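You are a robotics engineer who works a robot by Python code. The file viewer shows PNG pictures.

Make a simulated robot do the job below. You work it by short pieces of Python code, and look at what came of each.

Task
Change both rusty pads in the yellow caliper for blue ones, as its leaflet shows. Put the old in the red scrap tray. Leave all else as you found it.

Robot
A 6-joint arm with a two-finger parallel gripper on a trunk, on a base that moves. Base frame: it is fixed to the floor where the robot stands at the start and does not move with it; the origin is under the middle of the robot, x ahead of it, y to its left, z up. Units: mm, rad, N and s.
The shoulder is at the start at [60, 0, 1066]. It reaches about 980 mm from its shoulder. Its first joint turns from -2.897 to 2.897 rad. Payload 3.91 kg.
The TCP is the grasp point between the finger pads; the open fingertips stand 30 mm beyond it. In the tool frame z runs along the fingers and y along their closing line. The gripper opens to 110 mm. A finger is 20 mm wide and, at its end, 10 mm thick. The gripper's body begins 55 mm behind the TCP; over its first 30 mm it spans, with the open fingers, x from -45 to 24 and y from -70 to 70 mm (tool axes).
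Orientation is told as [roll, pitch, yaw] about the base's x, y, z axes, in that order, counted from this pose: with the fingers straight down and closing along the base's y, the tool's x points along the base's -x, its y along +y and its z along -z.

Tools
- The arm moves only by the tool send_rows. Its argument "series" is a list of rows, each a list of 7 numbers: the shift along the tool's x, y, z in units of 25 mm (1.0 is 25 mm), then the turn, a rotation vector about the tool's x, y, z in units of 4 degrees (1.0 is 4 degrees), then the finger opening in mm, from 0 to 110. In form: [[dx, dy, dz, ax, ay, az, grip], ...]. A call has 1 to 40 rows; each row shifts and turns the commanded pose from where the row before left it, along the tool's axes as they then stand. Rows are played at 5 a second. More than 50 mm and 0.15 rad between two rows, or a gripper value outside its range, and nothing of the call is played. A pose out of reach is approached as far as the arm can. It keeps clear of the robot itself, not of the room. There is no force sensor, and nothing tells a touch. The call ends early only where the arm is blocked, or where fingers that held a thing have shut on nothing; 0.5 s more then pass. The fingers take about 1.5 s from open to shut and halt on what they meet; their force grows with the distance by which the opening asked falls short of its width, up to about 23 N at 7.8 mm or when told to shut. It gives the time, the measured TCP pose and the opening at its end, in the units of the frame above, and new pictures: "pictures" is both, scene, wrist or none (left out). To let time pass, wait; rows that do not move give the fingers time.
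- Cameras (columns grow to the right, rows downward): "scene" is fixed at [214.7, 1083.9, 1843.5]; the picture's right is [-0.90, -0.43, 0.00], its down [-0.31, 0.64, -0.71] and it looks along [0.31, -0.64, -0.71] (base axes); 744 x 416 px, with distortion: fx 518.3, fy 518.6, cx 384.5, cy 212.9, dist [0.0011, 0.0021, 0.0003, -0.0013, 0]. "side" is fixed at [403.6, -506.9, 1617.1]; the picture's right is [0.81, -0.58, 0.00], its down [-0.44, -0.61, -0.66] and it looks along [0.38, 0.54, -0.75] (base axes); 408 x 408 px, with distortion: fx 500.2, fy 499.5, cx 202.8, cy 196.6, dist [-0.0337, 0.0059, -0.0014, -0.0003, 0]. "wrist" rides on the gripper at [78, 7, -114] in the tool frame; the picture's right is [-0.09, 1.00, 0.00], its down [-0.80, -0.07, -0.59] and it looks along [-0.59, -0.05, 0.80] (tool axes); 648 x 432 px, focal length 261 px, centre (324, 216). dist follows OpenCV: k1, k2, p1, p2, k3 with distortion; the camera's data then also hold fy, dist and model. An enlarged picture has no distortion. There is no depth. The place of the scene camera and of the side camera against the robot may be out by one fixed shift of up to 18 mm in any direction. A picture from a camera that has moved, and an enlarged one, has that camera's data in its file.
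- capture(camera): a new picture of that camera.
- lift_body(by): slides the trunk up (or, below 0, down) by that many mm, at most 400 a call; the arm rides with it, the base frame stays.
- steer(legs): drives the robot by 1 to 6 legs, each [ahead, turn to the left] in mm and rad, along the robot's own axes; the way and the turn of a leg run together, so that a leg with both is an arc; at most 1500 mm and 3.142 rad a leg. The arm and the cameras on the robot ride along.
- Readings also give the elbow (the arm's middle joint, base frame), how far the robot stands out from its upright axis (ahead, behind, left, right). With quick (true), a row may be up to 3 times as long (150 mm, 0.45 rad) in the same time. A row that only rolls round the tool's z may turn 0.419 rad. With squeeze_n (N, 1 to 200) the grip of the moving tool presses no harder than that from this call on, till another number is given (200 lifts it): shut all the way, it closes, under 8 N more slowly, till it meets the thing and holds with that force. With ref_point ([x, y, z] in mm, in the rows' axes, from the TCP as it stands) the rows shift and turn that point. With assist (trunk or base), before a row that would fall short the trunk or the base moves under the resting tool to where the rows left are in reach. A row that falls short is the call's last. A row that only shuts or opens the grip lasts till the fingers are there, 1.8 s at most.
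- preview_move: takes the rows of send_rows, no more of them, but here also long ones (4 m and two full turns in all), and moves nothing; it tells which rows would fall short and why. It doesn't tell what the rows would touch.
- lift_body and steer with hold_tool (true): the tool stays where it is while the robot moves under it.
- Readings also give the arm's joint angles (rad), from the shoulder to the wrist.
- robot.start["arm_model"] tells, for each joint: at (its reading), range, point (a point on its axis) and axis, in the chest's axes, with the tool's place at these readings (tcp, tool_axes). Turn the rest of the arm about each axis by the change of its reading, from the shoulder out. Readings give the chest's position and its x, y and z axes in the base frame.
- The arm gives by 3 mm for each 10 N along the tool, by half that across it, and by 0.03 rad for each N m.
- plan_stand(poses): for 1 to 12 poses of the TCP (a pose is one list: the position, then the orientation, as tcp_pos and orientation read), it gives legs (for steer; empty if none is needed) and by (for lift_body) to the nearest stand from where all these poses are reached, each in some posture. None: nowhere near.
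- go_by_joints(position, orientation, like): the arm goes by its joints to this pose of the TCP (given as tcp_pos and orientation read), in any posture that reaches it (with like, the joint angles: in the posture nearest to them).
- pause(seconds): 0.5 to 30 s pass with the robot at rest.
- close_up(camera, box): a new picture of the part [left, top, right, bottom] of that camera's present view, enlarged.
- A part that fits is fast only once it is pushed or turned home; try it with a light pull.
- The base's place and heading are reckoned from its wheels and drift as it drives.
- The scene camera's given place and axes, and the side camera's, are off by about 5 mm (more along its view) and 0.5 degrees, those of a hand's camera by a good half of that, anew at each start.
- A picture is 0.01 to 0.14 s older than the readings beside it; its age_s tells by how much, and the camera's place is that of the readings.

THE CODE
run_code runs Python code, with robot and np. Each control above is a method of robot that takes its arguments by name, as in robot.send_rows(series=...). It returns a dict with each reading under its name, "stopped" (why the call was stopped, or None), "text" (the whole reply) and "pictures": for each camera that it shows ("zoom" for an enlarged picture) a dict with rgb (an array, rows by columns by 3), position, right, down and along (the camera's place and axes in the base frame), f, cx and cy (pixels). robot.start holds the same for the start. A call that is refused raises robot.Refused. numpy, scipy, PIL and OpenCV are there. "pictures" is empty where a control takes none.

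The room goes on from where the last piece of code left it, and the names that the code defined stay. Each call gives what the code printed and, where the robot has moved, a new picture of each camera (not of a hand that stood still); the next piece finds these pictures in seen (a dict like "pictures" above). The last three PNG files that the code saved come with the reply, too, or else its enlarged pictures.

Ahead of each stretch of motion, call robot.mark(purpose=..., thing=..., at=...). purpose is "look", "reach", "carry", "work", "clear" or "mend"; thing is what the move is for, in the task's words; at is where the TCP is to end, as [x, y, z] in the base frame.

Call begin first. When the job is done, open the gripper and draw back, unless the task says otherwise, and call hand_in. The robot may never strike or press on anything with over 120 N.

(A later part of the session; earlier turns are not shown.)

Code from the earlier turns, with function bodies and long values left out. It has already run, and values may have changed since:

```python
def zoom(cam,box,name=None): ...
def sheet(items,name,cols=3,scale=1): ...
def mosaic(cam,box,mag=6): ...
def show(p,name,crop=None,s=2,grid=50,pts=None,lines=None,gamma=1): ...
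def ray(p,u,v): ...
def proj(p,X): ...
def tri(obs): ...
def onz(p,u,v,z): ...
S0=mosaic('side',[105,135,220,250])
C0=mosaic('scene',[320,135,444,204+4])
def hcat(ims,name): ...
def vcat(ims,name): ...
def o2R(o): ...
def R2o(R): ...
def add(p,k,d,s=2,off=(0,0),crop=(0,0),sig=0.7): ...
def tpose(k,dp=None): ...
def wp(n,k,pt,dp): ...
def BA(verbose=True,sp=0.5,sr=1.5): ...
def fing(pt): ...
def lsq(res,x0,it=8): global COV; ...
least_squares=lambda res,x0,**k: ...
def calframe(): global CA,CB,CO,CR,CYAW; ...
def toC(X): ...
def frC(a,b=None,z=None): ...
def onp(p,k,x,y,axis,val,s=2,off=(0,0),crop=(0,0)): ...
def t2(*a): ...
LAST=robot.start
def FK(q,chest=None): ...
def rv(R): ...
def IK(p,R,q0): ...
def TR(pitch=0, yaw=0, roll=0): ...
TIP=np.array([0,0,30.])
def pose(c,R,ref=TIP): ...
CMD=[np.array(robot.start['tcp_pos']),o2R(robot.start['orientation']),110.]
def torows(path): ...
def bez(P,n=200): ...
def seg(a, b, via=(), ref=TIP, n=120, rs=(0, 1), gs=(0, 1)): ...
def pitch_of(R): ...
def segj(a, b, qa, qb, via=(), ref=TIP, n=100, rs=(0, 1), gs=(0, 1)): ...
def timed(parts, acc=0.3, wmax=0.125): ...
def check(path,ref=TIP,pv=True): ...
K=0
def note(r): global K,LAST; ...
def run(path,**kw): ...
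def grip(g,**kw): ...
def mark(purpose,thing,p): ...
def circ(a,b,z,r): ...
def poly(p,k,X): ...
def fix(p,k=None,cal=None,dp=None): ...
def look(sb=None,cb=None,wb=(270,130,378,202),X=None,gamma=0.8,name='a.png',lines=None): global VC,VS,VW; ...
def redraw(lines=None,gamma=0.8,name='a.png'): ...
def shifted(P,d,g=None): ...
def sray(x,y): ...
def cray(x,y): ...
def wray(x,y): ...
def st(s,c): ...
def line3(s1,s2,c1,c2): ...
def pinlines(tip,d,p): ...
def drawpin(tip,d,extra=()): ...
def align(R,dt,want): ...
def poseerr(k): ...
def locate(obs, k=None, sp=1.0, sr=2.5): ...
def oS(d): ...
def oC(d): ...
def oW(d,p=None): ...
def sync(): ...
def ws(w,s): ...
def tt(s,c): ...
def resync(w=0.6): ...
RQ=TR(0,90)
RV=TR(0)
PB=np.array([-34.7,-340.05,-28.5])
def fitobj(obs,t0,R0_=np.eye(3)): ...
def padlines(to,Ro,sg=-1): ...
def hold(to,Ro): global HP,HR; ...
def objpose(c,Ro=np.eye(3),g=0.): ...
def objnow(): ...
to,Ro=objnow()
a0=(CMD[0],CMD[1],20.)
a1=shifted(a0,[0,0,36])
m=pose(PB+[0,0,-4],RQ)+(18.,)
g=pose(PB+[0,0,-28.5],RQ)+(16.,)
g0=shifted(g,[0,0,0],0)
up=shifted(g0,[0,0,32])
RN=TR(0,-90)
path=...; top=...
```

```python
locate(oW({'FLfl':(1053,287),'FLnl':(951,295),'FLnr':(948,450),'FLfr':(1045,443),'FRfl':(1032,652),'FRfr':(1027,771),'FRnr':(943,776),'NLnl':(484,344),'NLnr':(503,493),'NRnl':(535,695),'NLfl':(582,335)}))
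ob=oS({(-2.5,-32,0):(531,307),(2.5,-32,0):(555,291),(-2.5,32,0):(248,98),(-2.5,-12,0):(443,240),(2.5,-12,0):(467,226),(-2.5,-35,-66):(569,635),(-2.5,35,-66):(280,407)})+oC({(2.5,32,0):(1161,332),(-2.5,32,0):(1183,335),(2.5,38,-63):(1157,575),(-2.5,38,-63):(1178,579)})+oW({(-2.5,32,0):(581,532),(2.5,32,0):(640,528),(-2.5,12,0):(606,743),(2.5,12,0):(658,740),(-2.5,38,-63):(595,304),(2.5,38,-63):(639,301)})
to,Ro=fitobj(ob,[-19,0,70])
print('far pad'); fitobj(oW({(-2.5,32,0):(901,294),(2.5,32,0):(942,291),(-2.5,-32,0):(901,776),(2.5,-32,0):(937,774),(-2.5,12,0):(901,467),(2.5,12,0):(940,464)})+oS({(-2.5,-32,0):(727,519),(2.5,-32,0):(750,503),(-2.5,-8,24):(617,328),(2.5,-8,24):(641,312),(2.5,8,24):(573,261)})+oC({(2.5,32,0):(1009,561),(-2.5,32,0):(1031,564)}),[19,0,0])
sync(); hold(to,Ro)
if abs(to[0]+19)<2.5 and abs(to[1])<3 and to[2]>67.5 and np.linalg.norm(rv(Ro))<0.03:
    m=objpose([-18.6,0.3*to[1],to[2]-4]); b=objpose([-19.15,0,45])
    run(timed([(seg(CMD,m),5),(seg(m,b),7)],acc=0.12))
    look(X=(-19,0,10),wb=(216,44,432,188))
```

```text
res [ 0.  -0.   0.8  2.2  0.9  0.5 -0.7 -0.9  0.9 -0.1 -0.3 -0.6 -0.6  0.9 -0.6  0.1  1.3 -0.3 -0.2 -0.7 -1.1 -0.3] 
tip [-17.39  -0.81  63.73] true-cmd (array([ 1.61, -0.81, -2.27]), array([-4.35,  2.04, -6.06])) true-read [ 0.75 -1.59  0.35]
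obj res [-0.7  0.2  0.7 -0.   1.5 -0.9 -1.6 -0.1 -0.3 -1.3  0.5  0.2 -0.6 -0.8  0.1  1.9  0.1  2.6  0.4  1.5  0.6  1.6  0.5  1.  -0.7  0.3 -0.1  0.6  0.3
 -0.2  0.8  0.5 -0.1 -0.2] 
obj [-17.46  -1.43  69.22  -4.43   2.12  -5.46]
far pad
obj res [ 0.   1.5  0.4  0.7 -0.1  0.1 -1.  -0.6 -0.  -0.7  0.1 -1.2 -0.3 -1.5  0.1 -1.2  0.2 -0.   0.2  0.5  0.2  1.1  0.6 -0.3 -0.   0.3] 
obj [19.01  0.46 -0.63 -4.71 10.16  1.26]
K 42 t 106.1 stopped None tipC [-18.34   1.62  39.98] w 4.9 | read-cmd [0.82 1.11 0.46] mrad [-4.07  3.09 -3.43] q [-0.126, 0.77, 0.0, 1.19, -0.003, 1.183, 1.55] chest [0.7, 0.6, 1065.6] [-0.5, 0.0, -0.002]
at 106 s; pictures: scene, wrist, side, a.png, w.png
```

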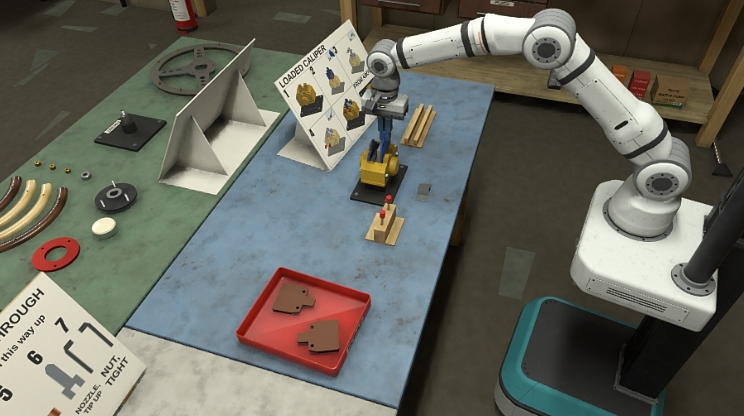

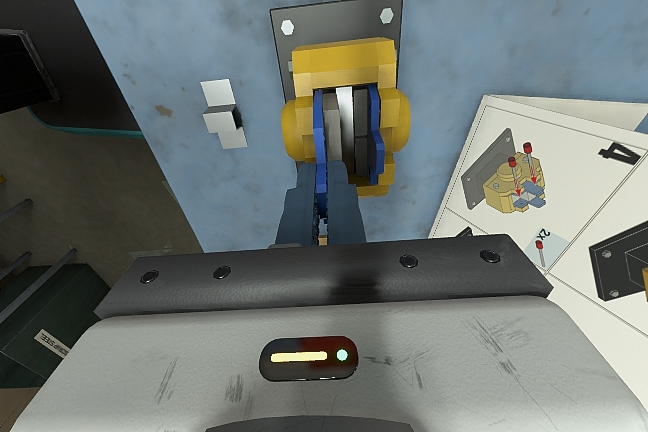

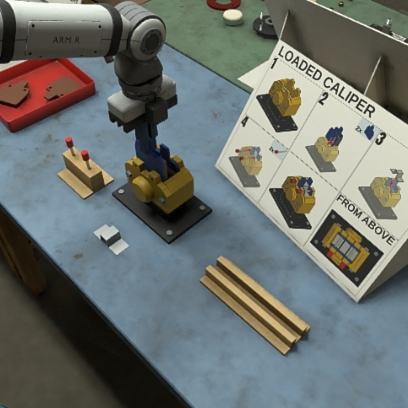

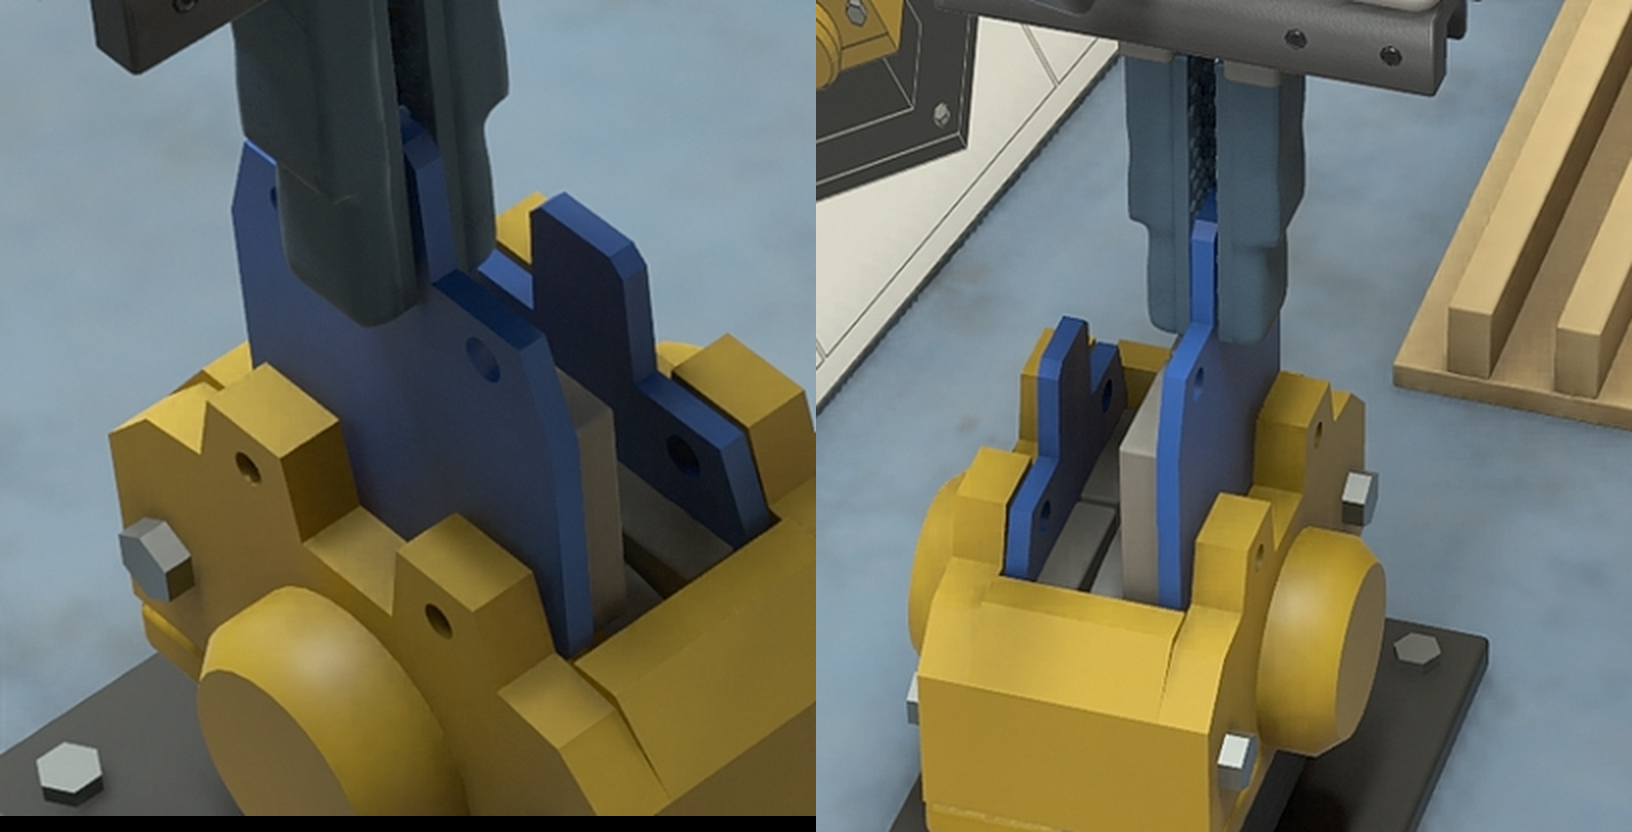

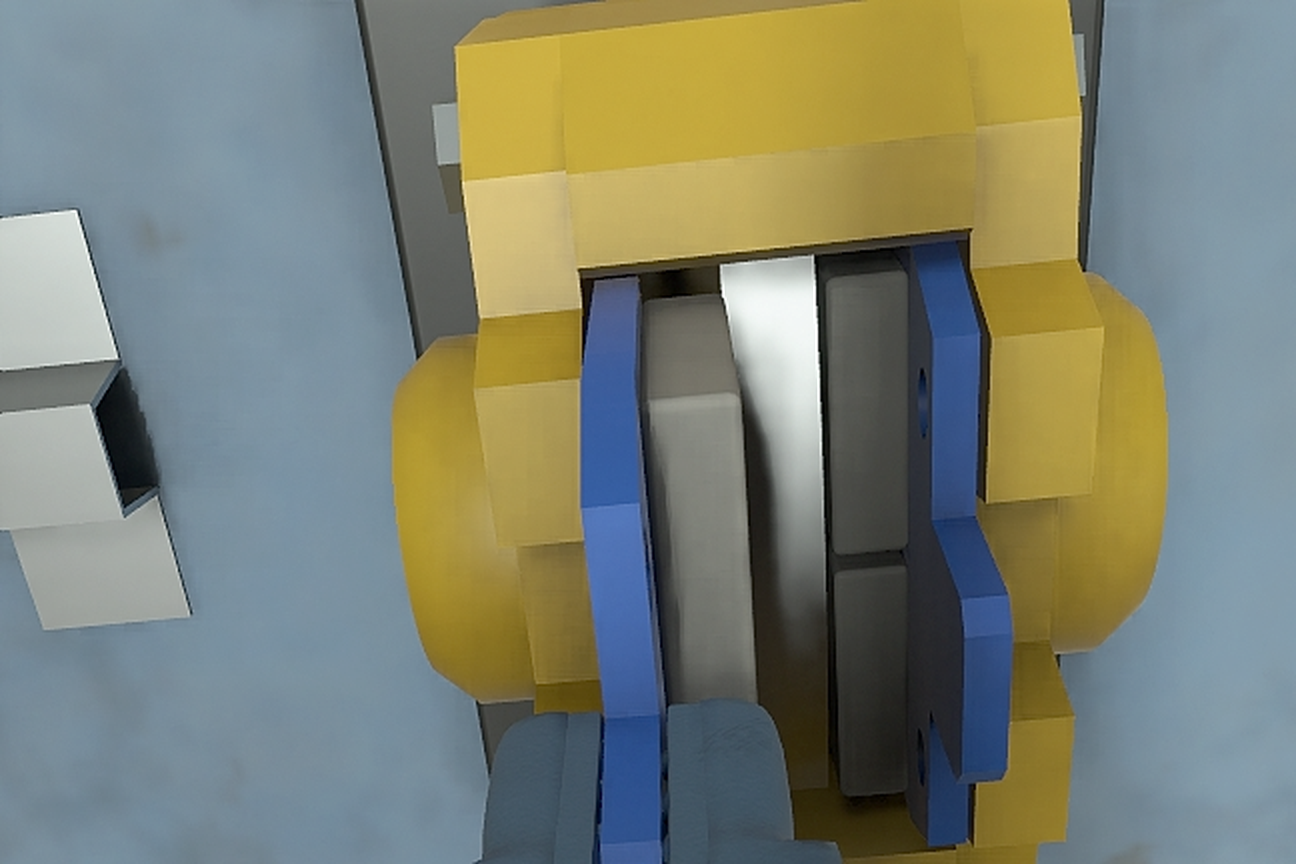

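```python
locate(oW({'FLfl':(1103,326),'FLnl':(990,335),'FLnr':(986,503),'FLfr':(1091,494),'FRfl':(1074,714),'FRfr':(1065,841),'FRnr':(974,847),'NLnl':(474,388),'NLnr':(498,547),'NLfl':(581,378)})+oC({'Tb1':(0,0)})[:0])
to,Ro=objnow()
to2,Ro2=fitobj(oS({(-2.5,-32,0):(521,349),(2.5,-32,0):(545,333),(-2.5,32,0):(244,141),(-2.5,-12,0):(434,283),(2.5,-12,0):(458,268)})+oC({(2.5,32,0):(1164,370),(-2.5,32,0):(1186,373)})+oW({(-2.5,32,0):(581,508),(2.5,32,0):(640,504),(-2.5,12,0):(606,719),(2.5,12,0):(658,716),(-2.5,38,-63):(595,280),(2.5,38,-63):(639,277)}),to)
sync(); print('bottom',to+Ro@[0,0,-66])
if abs(to[0]+19.25)<1.5 and abs(to[1])<2:
    m=objpose([-19.45,0.2*to[1],43]); b=objpose([-19.35,0.1*to[1],-1.5])
    run(timed([(seg(CMD,m),2),(seg(m,b),7)],acc=0.1))
look(X=(-19,0,0),wb=(189,40,459,220))
```

```text
res [ 0.1  0.3  0.9  2.4  0.1 -0.4 -0.6 -0.9  0.4  1.   0.1 -1.  -0.5  0.1 -0.4 -0.2  0.1 -0.3 -0.2 -0.3] 
tip [-18.14   0.99  40.06] true-cmd (array([0.93, 0.36, 0.55]), array([-3.82,  2.73, -5.38])) true-read [ 0.2  -0.63  0.09]
object [-18.2    0.38  45.55] [-3.82  2.73 -5.38]
obj res [-0.4  0.4  0.6  0.2  1.3 -0.7 -0.8 -0.3  0.1 -0.9 -0.4  2.6 -0.6  3.3  0.1  0.8 -1.   0.1 -0.1  0.7  0.3 -0.2  0.5  0.3 -0.4 -0.5] 
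obj [-18.17   0.51  45.85  -4.25   2.84  -3.46]
bottom [-18.39   0.13 -20.45]
K 43 t 108.4 stopped None tipC [-19.68   1.44  -7.52] w 4.9 | read-cmd [-0.55  0.7  -0.54] mrad [ 1.93 -4.91  5.57] q [-0.124, 0.808, 0.0, 1.25, 0.002, 1.08, 1.538] chest [0.8, 0.5, 1065.6] [-0.5, 0.0, -0.002]
at 108 s; pictures: scene, wrist, side, a.png, w.png
```

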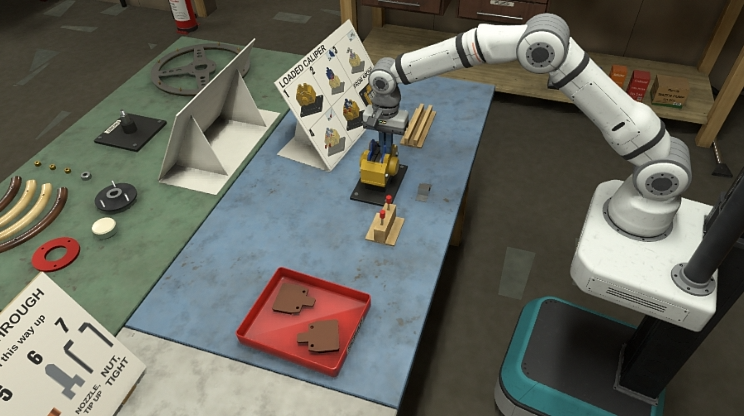

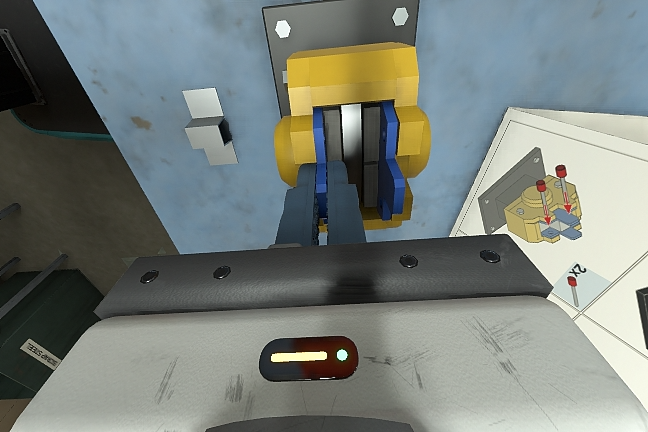

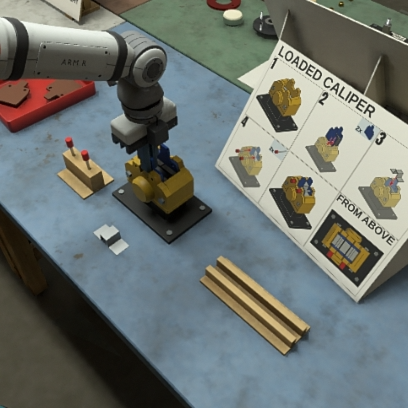

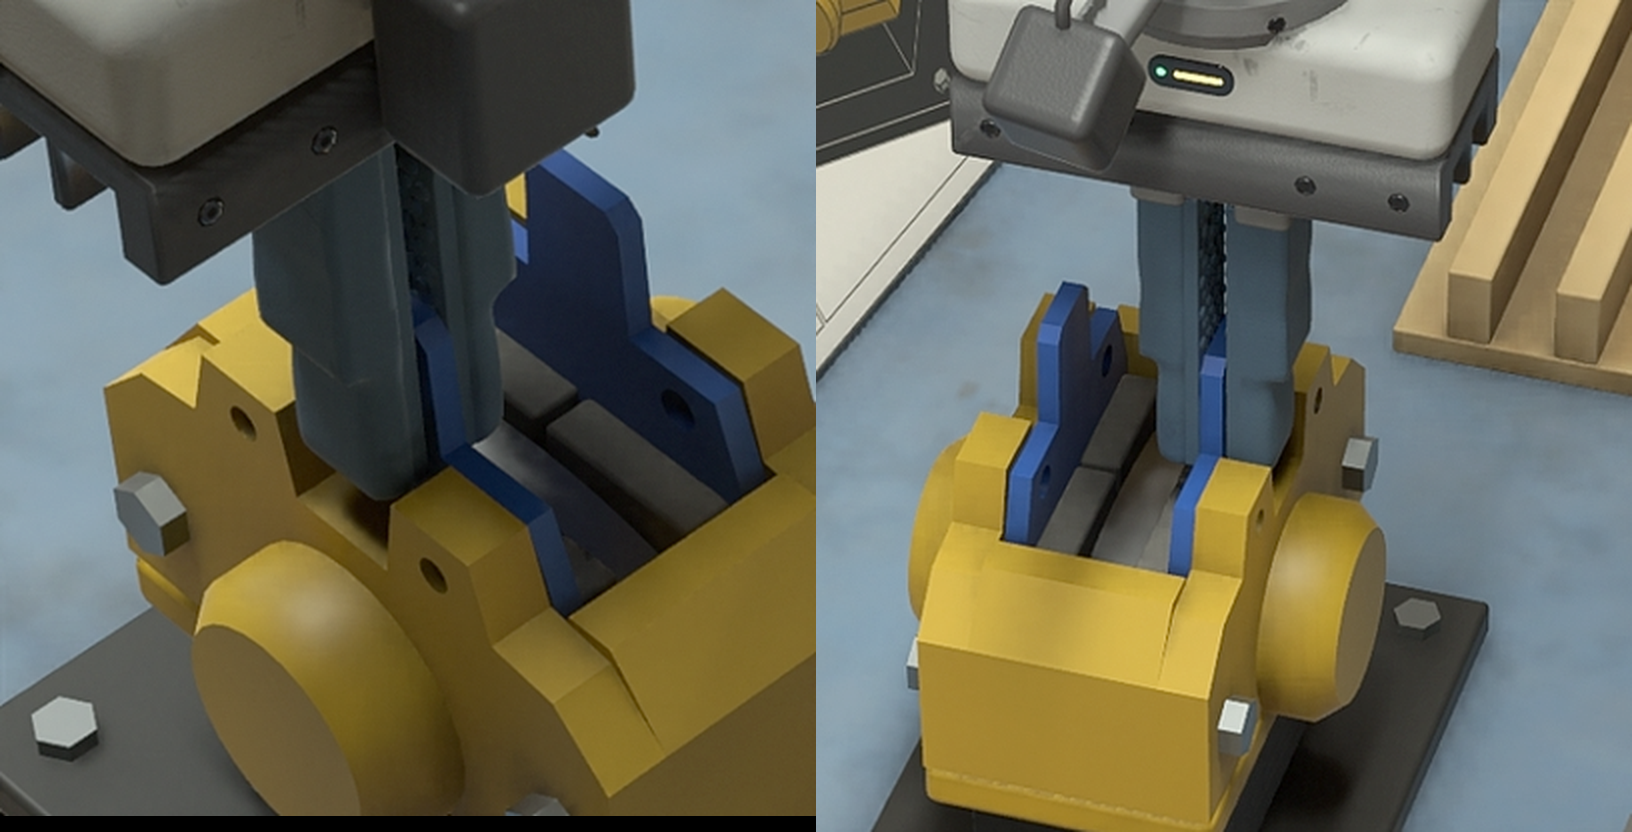

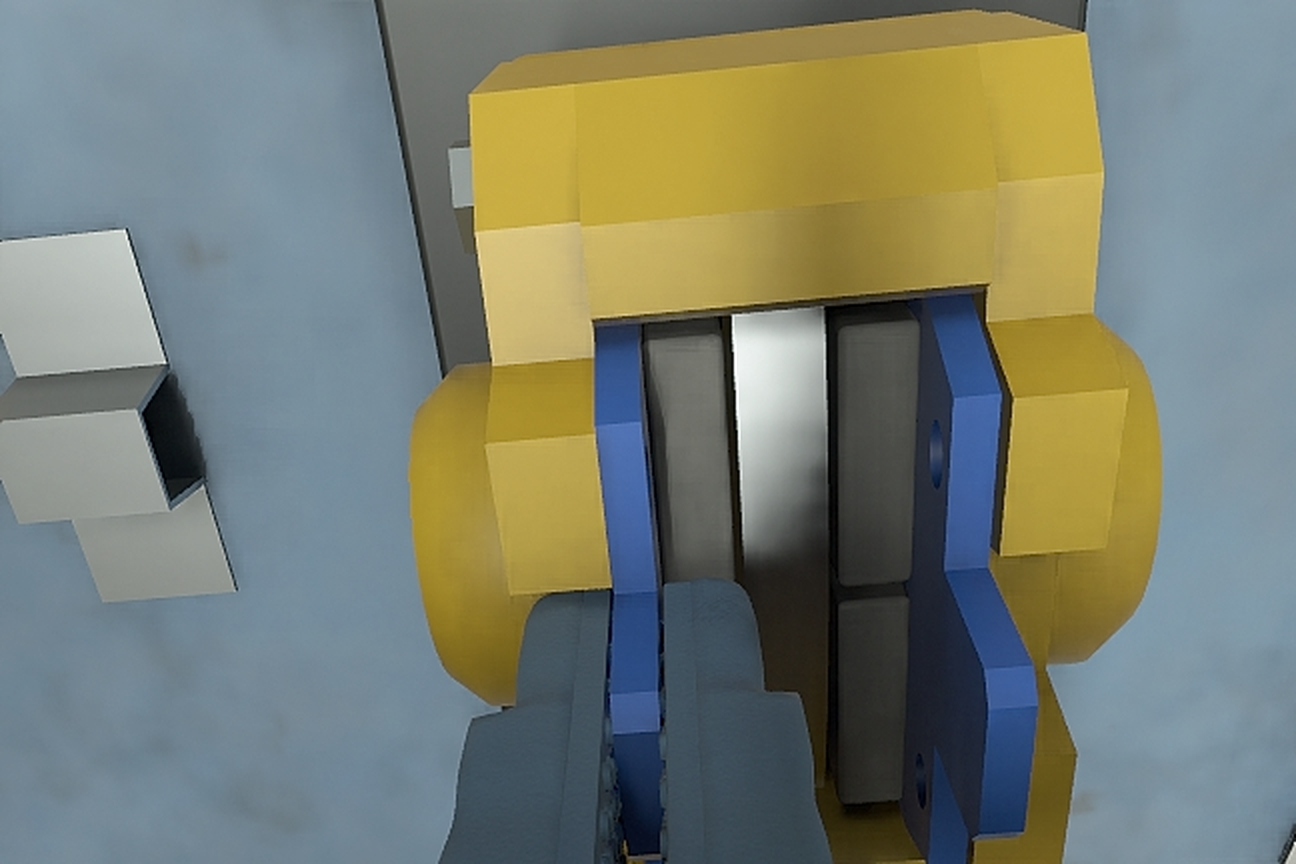

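```python
locate(oW({'FLfl':(1128,389),'FLnl':(1013,396),'FLnr':(1001,556),'FLfr':(1106,549),'FRfl':(1077,753),'NLnl':(485,444),'NLnr':(511,596),'NLfl':(596,434),'NLfr':(611,587)})+oS({'Tb4':(210,212),'Tb3':(324,140)}))
to,Ro=objnow(); print(onp(VS,K,526,526,0,to[0]-2.5)); sync()
print([onp(VW,K,x,y,2,-124.4) for x,y in[(126,229),(235,590),(104,602)]])
look(X=(-131,0,-115),wb=(150,70,312,178))
```

```text
res [-0.2 -0.1  0.4  2.5 -0.5  0.1 -0.9 -0.9  0.1  0.1  0.5 -0.5 -0.2 -1.2 -0.6  0.1  1.   0.7 -0.3  0.4  0.3  0.6] 
tip [-19.78   1.15  -6.23] true-cmd (array([-0.51,  0.48,  0.76]), array([ 0.2 , -2.98,  3.7 ])) true-read [-0.05 -0.23  1.29]
object [-19.88   0.52  -0.75] [ 0.2  -2.98  3.7 ]
[-22.38 -31.46  -0.26]
[array([-115.88,   37.22, -124.4 ]), array([-116.18,  -37.22, -124.4 ]), array([-146.6 ,  -37.58, -124.4 ])]
at 108 s; pictures: a.png, w.png
```

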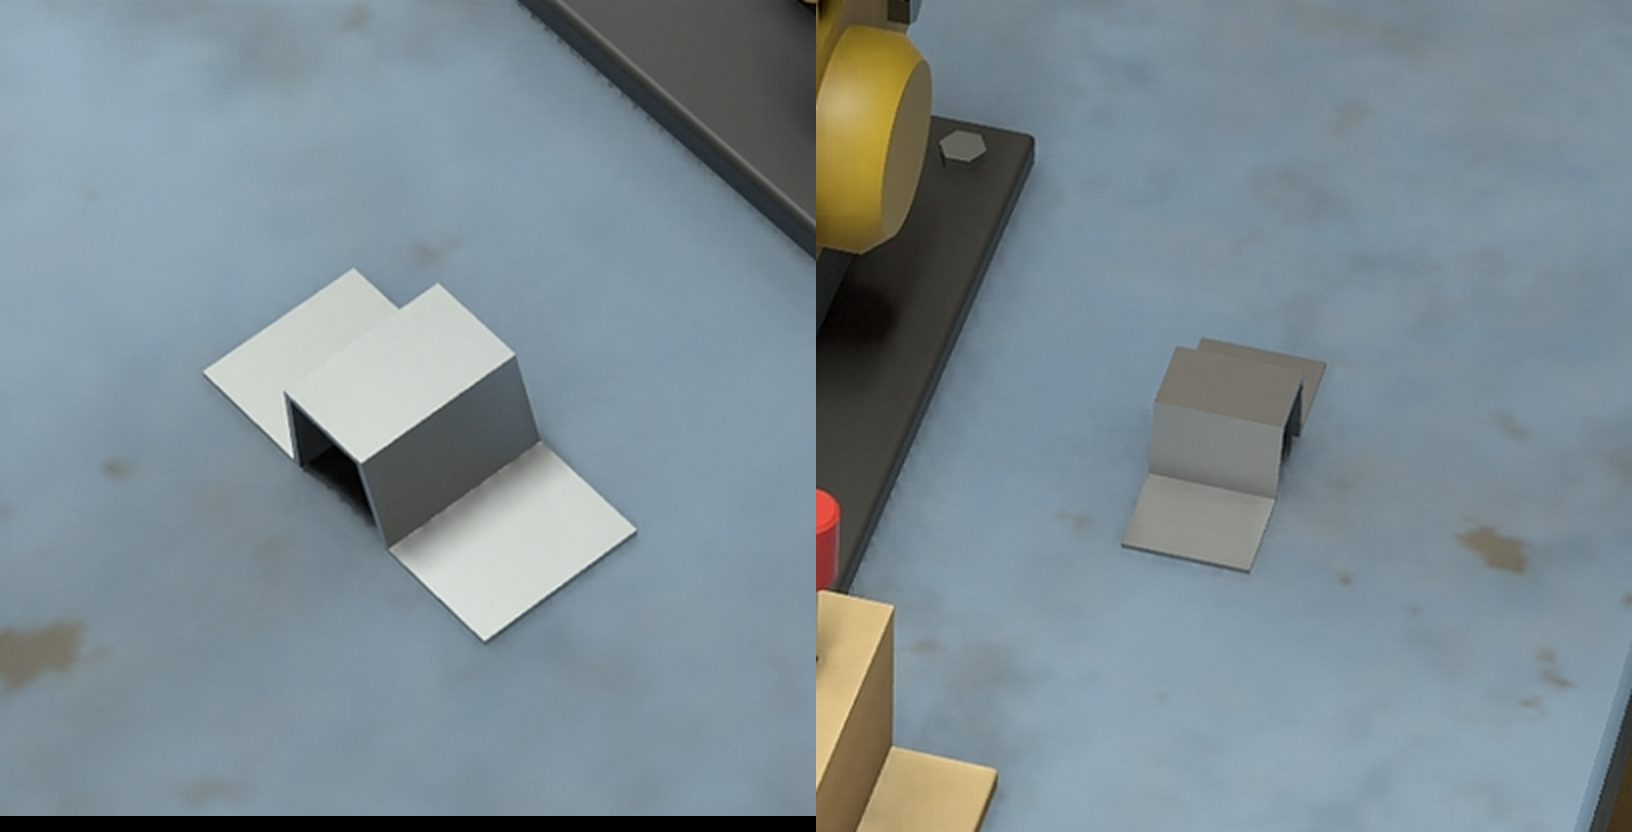

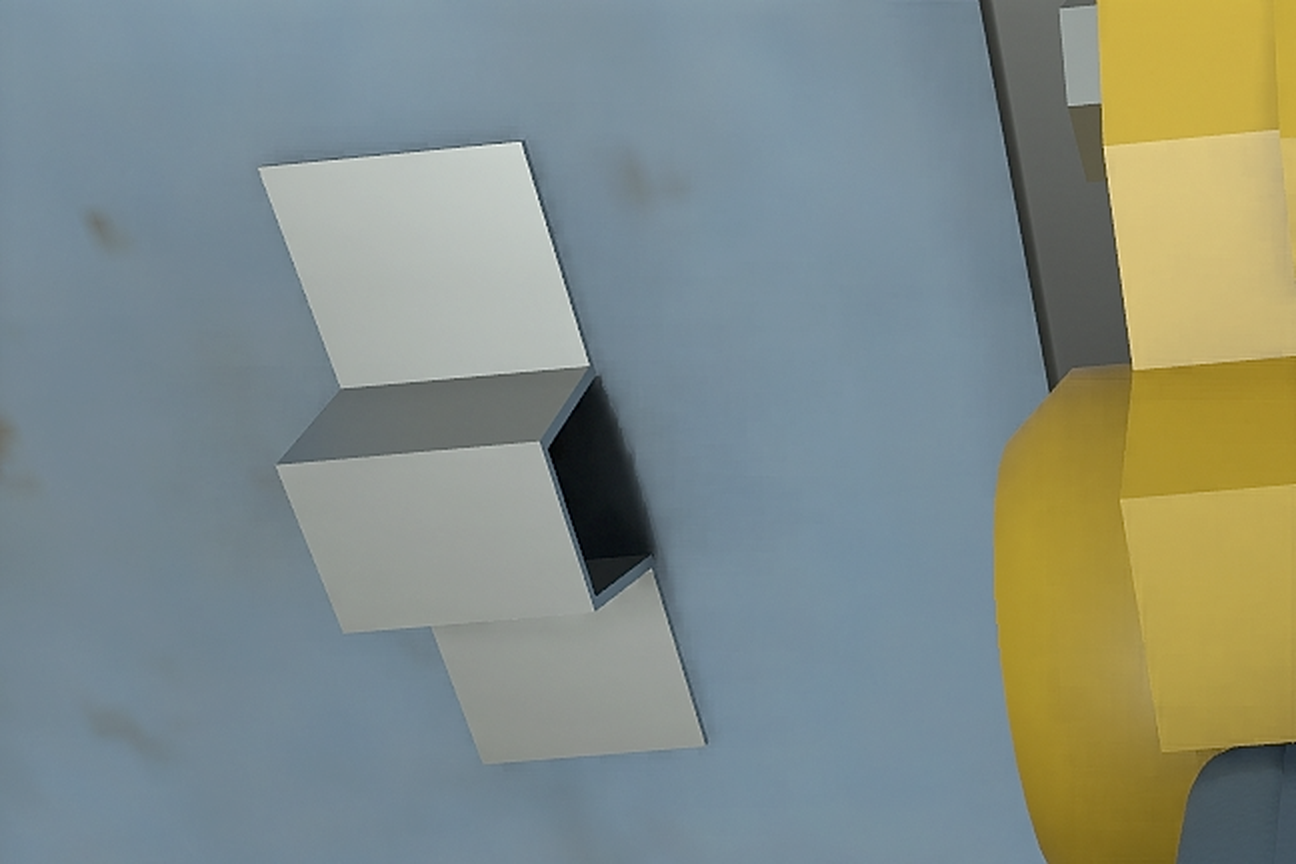

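```python
F=lambda a,b:(15.5*a,37.5*b,0); U=lambda a,b:(15.5*a,10*b,21.5)
ts,Rs=fitobj(oS({F(-1,1):(203,372),F(1,1):(353,267),F(1,-1):(637,530),F(-1,-1):(485,639),U(-1,1):(286,391),U(1,1):(438,283),U(1,-1):(516,354),U(-1,-1):(363,464)})+oC({F(1,1):(1123,543),F(-1,1):(1249,568),F(-1,-1):(1326,362),F(1,-1):(1202,338)})+oW({F(-1,1):(258,168),F(1,1):(521,142),F(1,-1):(706,745),F(-1,-1):(484,765),U(-1,1):(276,465),U(1,1):(540,441),U(1,-1):(594,610),U(-1,-1):(343,633)}),[-131,0,-124])
yawS=np.degrees(rv(Rs)[2]); RS=TR(0,yawS)
a0=(CMD[0],CMD[1],20.); a1=shifted(a0,[0,0,36]); top=pose(ts+[0,0,27],RS)+(36.,)
mark('clear','second blue pad in the caliper',a1[0]); grip(20)
path=timed([(seg(a0,a1),16),(seg(a1,top,via=[(-22,0,70),(-131,0,50),(-131,0,-40)],rs=(0.05,0.9),gs=(0.2,0.7)),30)],wmax=0.145); print([toC(p+R@TIP).round(0).tolist() for p,R,_ in path])
mark('reach','spring on the bench',pose(ts+[0,0,6],RS)[0]); run(path)
look(X=ts+[0,0,20],wb=(216,70,432,214))
```

```text
obj res [-0.2  0.3  0.1  1.6 -0.5  0.2 -0.4  1.4 -1.2 -1.1 -0.1 -0.1 -1.  -0.7 -1.7 -1.7 -0.4 -0.5  1.1  0.5  0.5 -0.8  0.3 -1.3  0.6 -0.2  0.  -0.3  0.7
 -0.8  0.7 -1.5  0.3  1.3 -0.2  1.   0.7  0.3  0.6 -0.2] 
obj [-131.91   -0.58 -125.84   -0.54    3.      3.71]
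K 44 t 109.2 stopped None tipC [-19.47   1.51  -7.92] w 19.9 | read-cmd [ 0.26  0.3  -1.69] mrad [ 1.73 -1.93  1.87] q [-0.124, 0.81, 0.0, 1.248, 0.002, 1.08, 1.538] chest [0.4, 0.6, 1065.6] [-0.5, 0.0, -0.002]
[[-20.0, 1.0, -1.0], [-20.0, 1.0, 14.0], [-20.0, 1.0, 29.0], [-23.0, 1.0, 39.0], [-30.0, 1.0, 44.0], [-41.0, 0.0, 47.0], [-54.0, 0.0, 47.0], [-69.0, 0.0, 42.0], [-83.0, 0.0, 34.0], [-96.0, 0.0, 22.0], [-108.0, -0.0, 8.0], [-117.0, -0.0, -8.0], [-124.0, -0.0, -27.0], [-128.0, -0.0, -46.0], [-130.0, -0.0, -63.0], [-131.0, -0.0, -77.0], [-132.0, -1.0, -93.0], [-132.0, -1.0, -99.0]]
K 45 t 113.2 stopped None tipC [-131.12   -1.73  -99.22] w 37.1 | read-cmd [ 0.88 -1.36 -0.39] mrad [ 6.99  3.01 -3.54] q [-0.112, 0.705, 0.0, 1.758, 0.012, 0.682, -0.052] chest [0.5, 0.7, 1065.6] [-0.5, 0.0, -0.002]
at 113 s; pictures: scene, wrist, side, a.png, w.png
```

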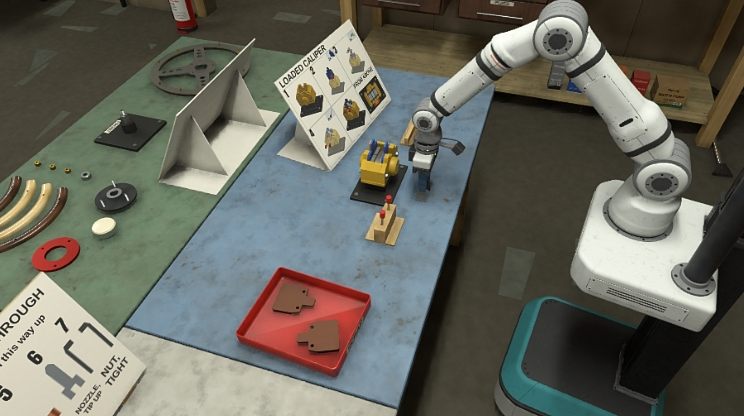

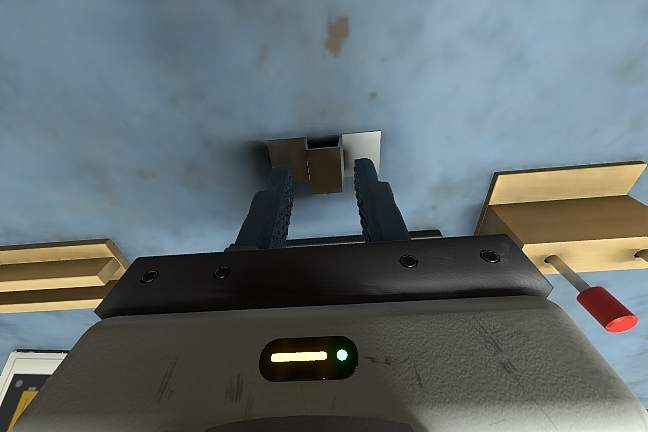

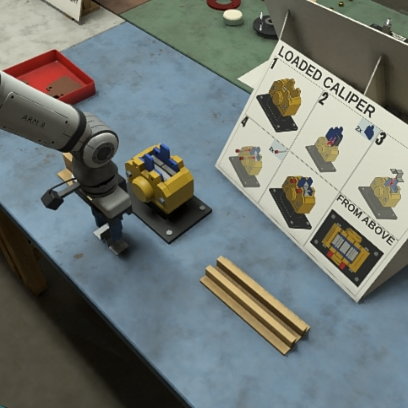

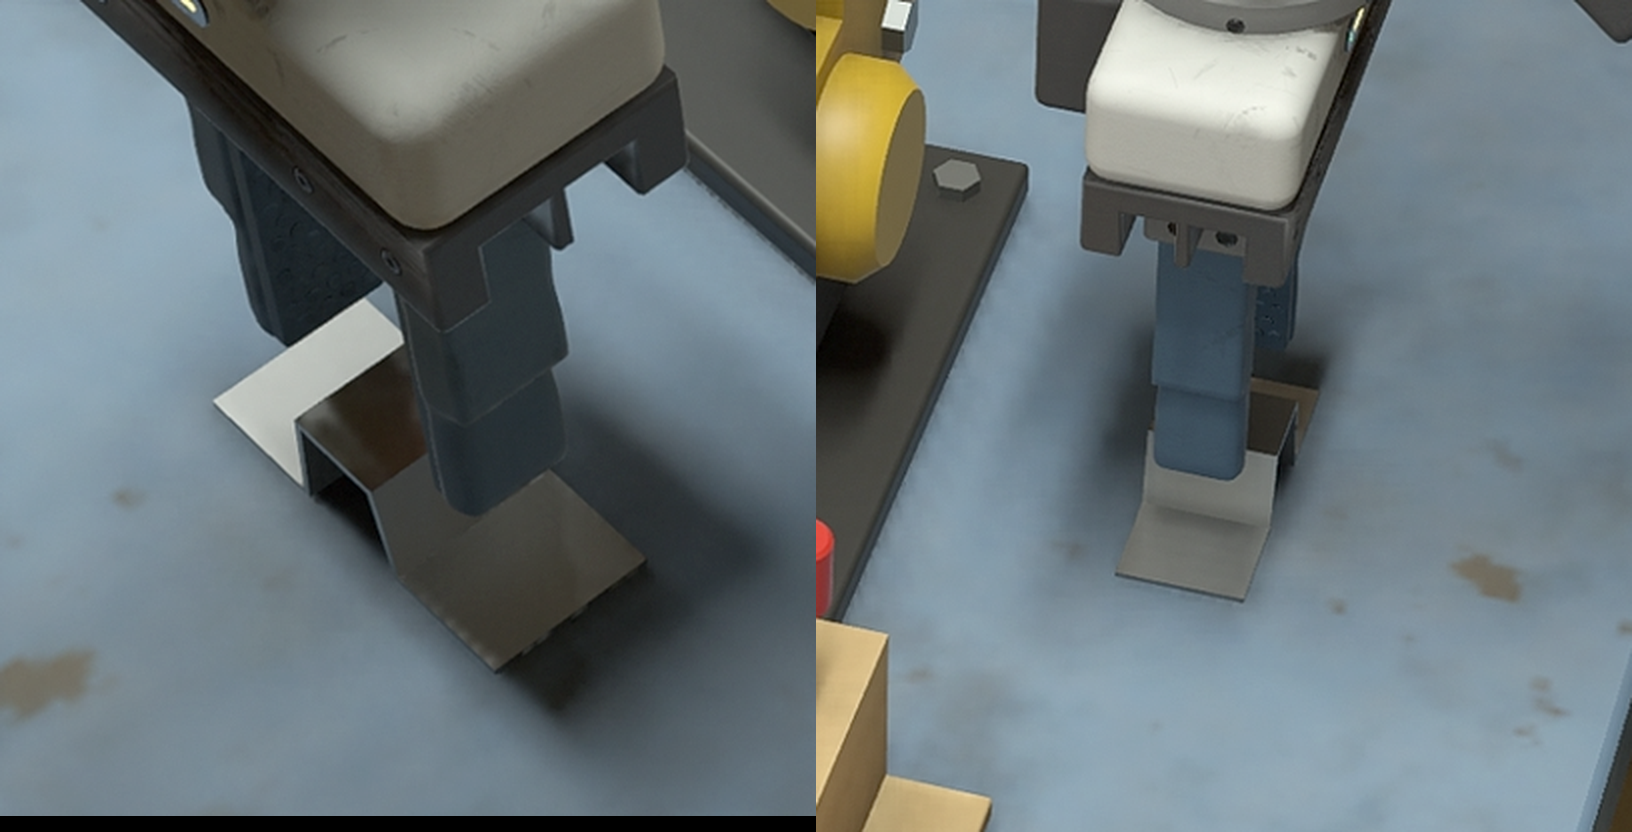

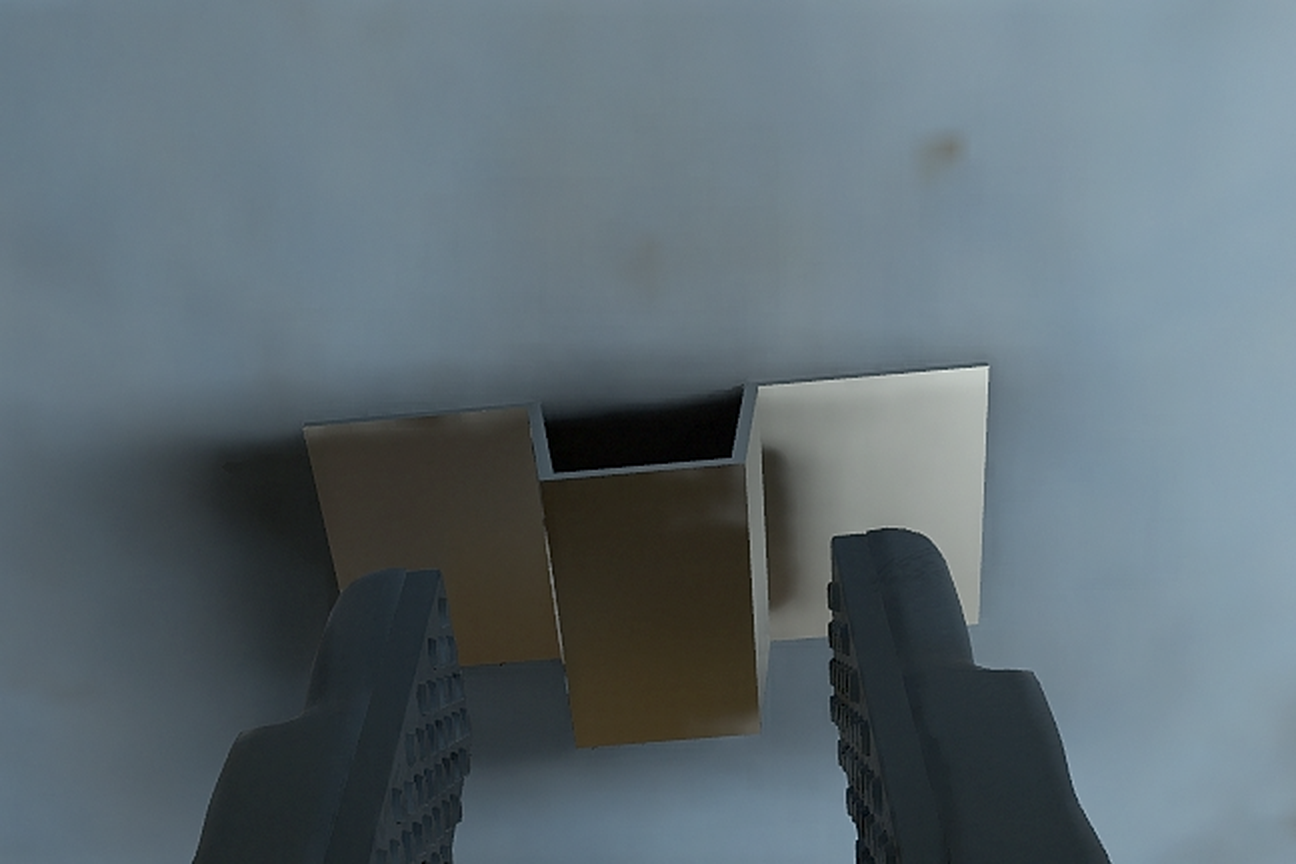

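```python
Wp=lambda n:tuple(ts+Rs@np.array(n,float))
locate(oW({Wp(F(-1,-1)):(303,429),Wp(F(-1,1)):(988,366),Wp(F(1,1)):(979,624),Wp(U(-1,-1)):(541,480),Wp(U(-1,1)):(744,463),Wp(U(1,1)):(759,734),Wp(U(1,-1)):(577,748)})+oS({'T+tm':(381,288)})); sync()
g=pose(ts+[0,0,6.3],RS)+(32.,); g0=shifted(g,[0,0,0],0); up=shifted(g0,[0,0,15]); top=pose([-0.4,0.2,36],RV)+(0.,)
run(timed([(seg(CMD,g),10)],acc=0.2)+[g0])
if 20<LAST['width']<24:
    path=timed([(seg(CMD,up),12),(seg(up,top,via=[(-132,0,60),(-70,0,75),(0,0,85)]),26)],acc=0.17); print([toC(p+R@TIP).round(0).tolist() for p,R,_ in path])
    mark('carry','spring onto the pads in the caliper',pose([0,0,-13.5],RV)[0]); run(path)
look(X=(0,0,15),wb=(216,85,432,229))
```

```text
res [ 0.7 -1.  -0.2 -0.3 -0.8 -0.9 -0.1  1.5 -0.2  1.  -0.   0.4  0.5  0.6  3.8 -2.1] 
tip [-131.5    -1.81  -99.62] true-cmd (array([ 0.41, -1.23, -0.79]), array([ 6.3 ,  4.5 , -2.13])) true-read [-0.34 -0.06 -0.4 ]
K 46 t 115.3 stopped None tipC [-131.8     0.04 -120.52] w 22.2 | read-cmd [-0.13  0.62 -0.99] mrad [ 0.04 -8.    2.47] q [-0.119, 0.737, 0.0, 1.77, 0.002, 0.627, -0.042] chest [0.4, 0.6, 1065.6] [-0.5, 0.0, -0.002]
[[-132.0, -1.0, -117.0], [-132.0, -1.0, -107.0], [-132.0, -1.0, -94.0], [-131.0, -0.0, -76.0], [-129.0, -0.0, -52.0], [-125.0, -0.0, -28.0], [-119.0, -0.0, -4.0], [-109.0, -0.0, 18.0], [-95.0, -0.0, 39.0], [-77.0, -0.0, 55.0], [-55.0, -0.0, 65.0], [-30.0, 0.0, 67.0], [-11.0, 0.0, 60.0], [-2.0, 0.0, 48.0], [-0.0, 0.0, 39.0], [-0.0, 0.0, 36.0]]
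K 47 t 119.0 stopped None tipC [-1.56  3.72 35.98] w 22.2 | read-cmd [-1.37  3.45 -0.02] mrad [ 2.02 -6.99  6.19] q [-0.127, 0.817, 0.0, 1.114, 0.002, 1.203, -0.031] chest [0.5, 0.6, 1065.6] [-0.5, 0.0, -0.002]
at 119 s; pictures: scene, wrist, side, a.png, w.png
```

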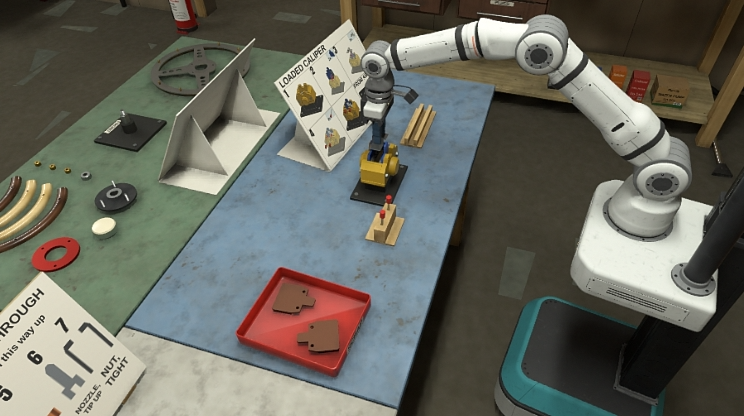

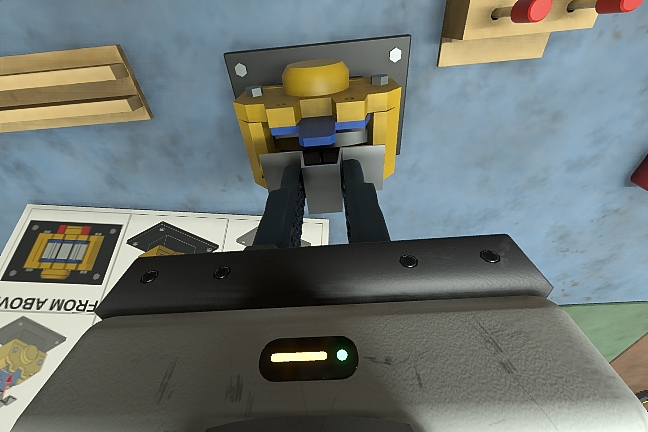

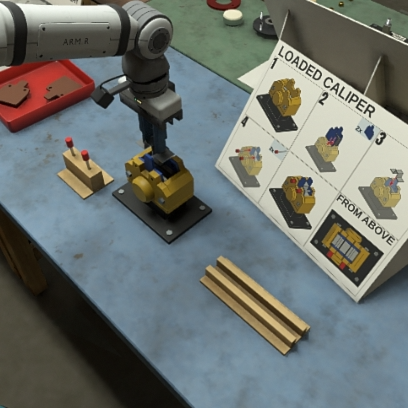

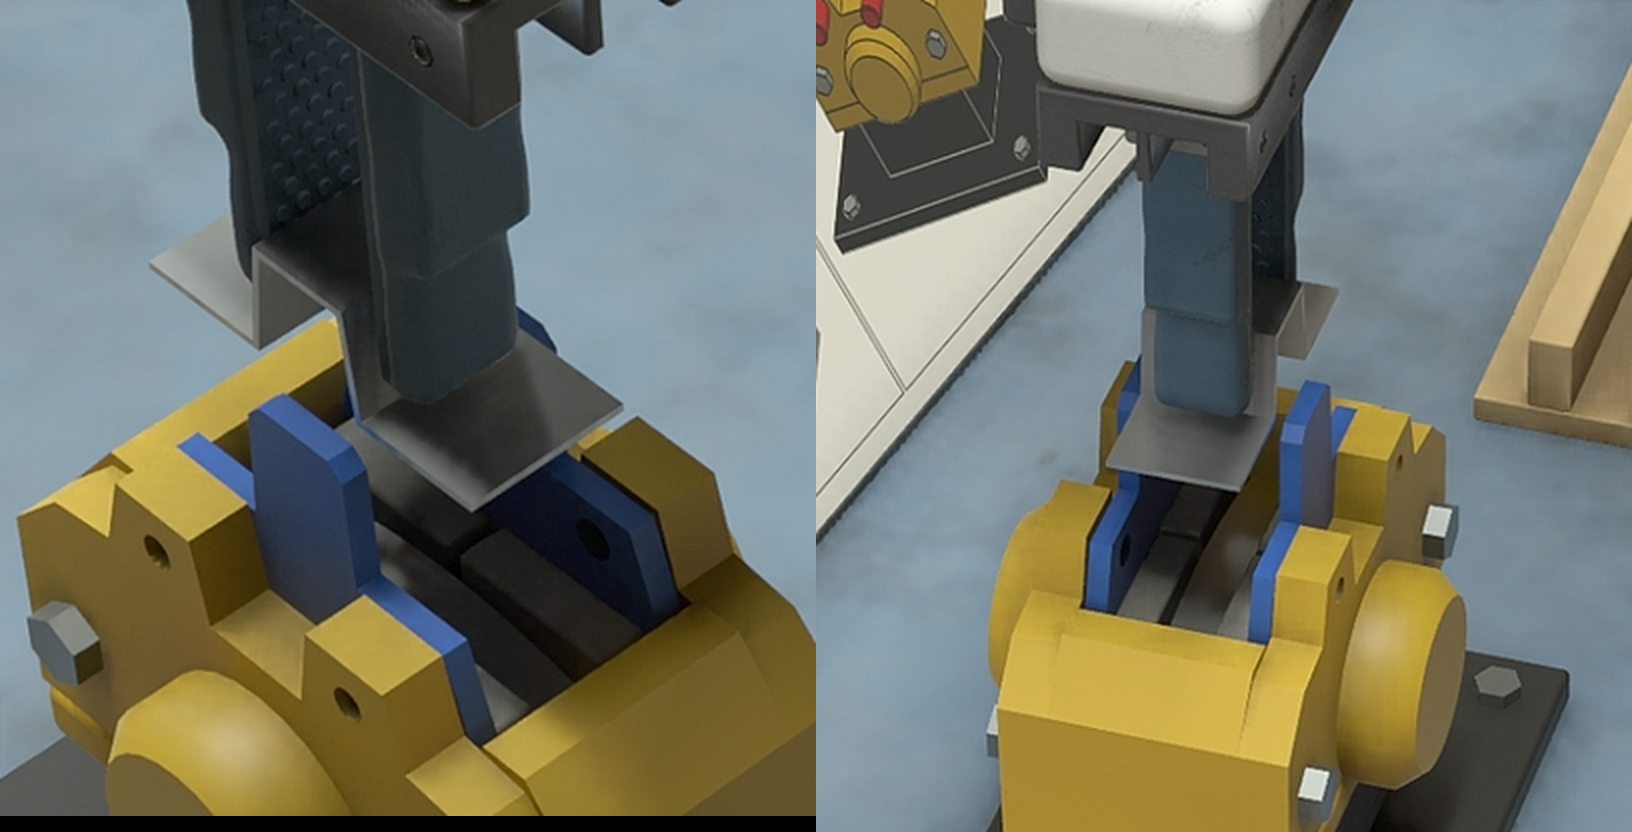

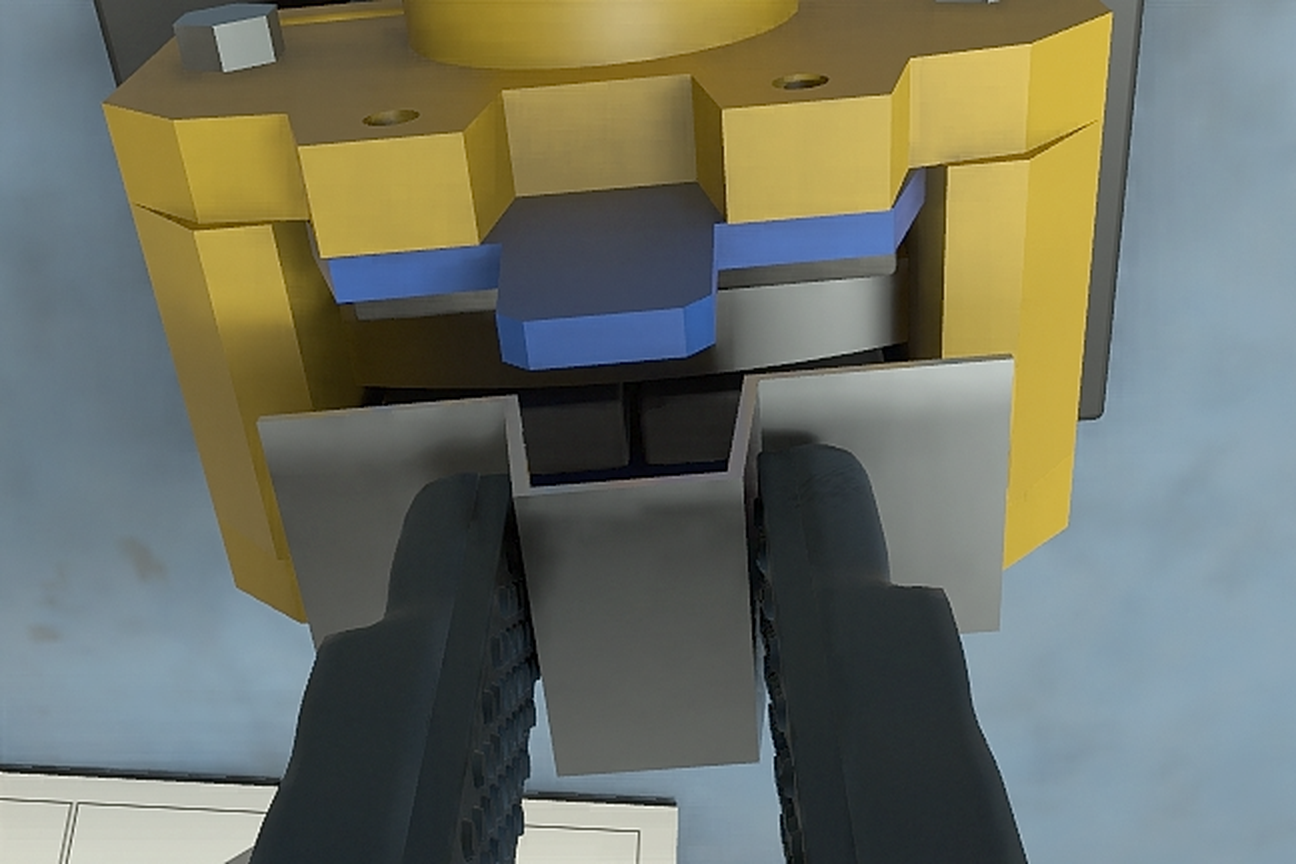

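```python
locate(oW({'NRnr':(298,147),'NRnl':(463,132),'NRfl':(480,244),'NRfr':(322,258),'NLnr':(722,109),'NLnl':(892,93),'NLfl':(891,208),'NLfr':(727,223),'WsR':(103,103),'WsL':(1112,13)}))
to,Ro=fitobj(oS({F(-1,1):(148,263),F(1,-1):(624,405),F(-1,-1):(472,506),U(-1,1):(253,245),U(-1,-1):(340,311)})+oC({F(1,1):(1107,466),F(-1,1):(1240,487),F(-1,-1):(1339,287)})+oW({F(-1,-1):(257,421),F(-1,1):(1013,360),F(1,1):(1000,630),U(-1,-1):(514,496),U(-1,1):(743,479),U(1,1):(758,762),U(1,-1):(557,776)}),[0,0,30])
print('near tab inner',onp(VW,K,529,370,2,23.5),onp(VW,K,687,357,2,23.5),'shoulder inner',onp(VW,K,337,303,2,-0.7),onp(VW,K,895,254,2,-0.7))
```

```text
res [ 1.  -0.8  0.7 -0.4 -0.4  0.  -0.3 -0.3  0.3 -0.  -0.4  0.8 -0.7  0.6 -0.5  0.  -0.3  1.1  0.6 -0.9] 
tip [-1.54  2.97 35.63] true-cmd (array([-1.14,  2.77, -0.37]), array([ 2.14, -7.09,  6.39])) true-read [ 0.02 -0.75 -0.35]
obj res [ 1.6 -1.1  0.1 -0.5 -0.2 -0.6  0.6 -0.3  0.6 -0.9 -1.2 -3.3 -0.7 -0.6 -0.6  0.2  0.6 -0.8  0.1 -2.  -1.  -1.   0.6 -0.1 -1.1 -0.8 -0.2  0.   0.7
 -0. ] 
obj [-1.12  2.96 30.08  1.47  0.4   6.35]
near tab inner [-16.7   -7.65  23.5 ] [-16.77   8.59  23.5 ] shoulder inner [-16.84 -31.5   -0.7 ] [-17.25  32.7   -0.7 ]
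at 119 s; pictures: none, as the robot has not moved
```

```python
sync(); hold(to,Ro)
m=objpose([0,0.4,26.5]); b=objpose([0,0,-8])
run(timed([(seg(CMD,m),2.5),(seg(m,b),8)],acc=0.1))
look(X=(0,0,5),wb=(216,85,432,229))
```

```text
K 48 t 121.0 stopped None tipC [-0.51 -0.36 -1.72] w 22.1 | read-cmd [-0.14 -0.45  0.73] mrad [ 2.35 -1.51 -2.84] q [-0.124, 0.853, 0.0, 1.147, 0.002, 1.133, -0.028] chest [0.6, 0.7, 1065.6] [-0.5, 0.0, -0.002]
at 121 s; pictures: scene, wrist, side, a.png, w.png
```

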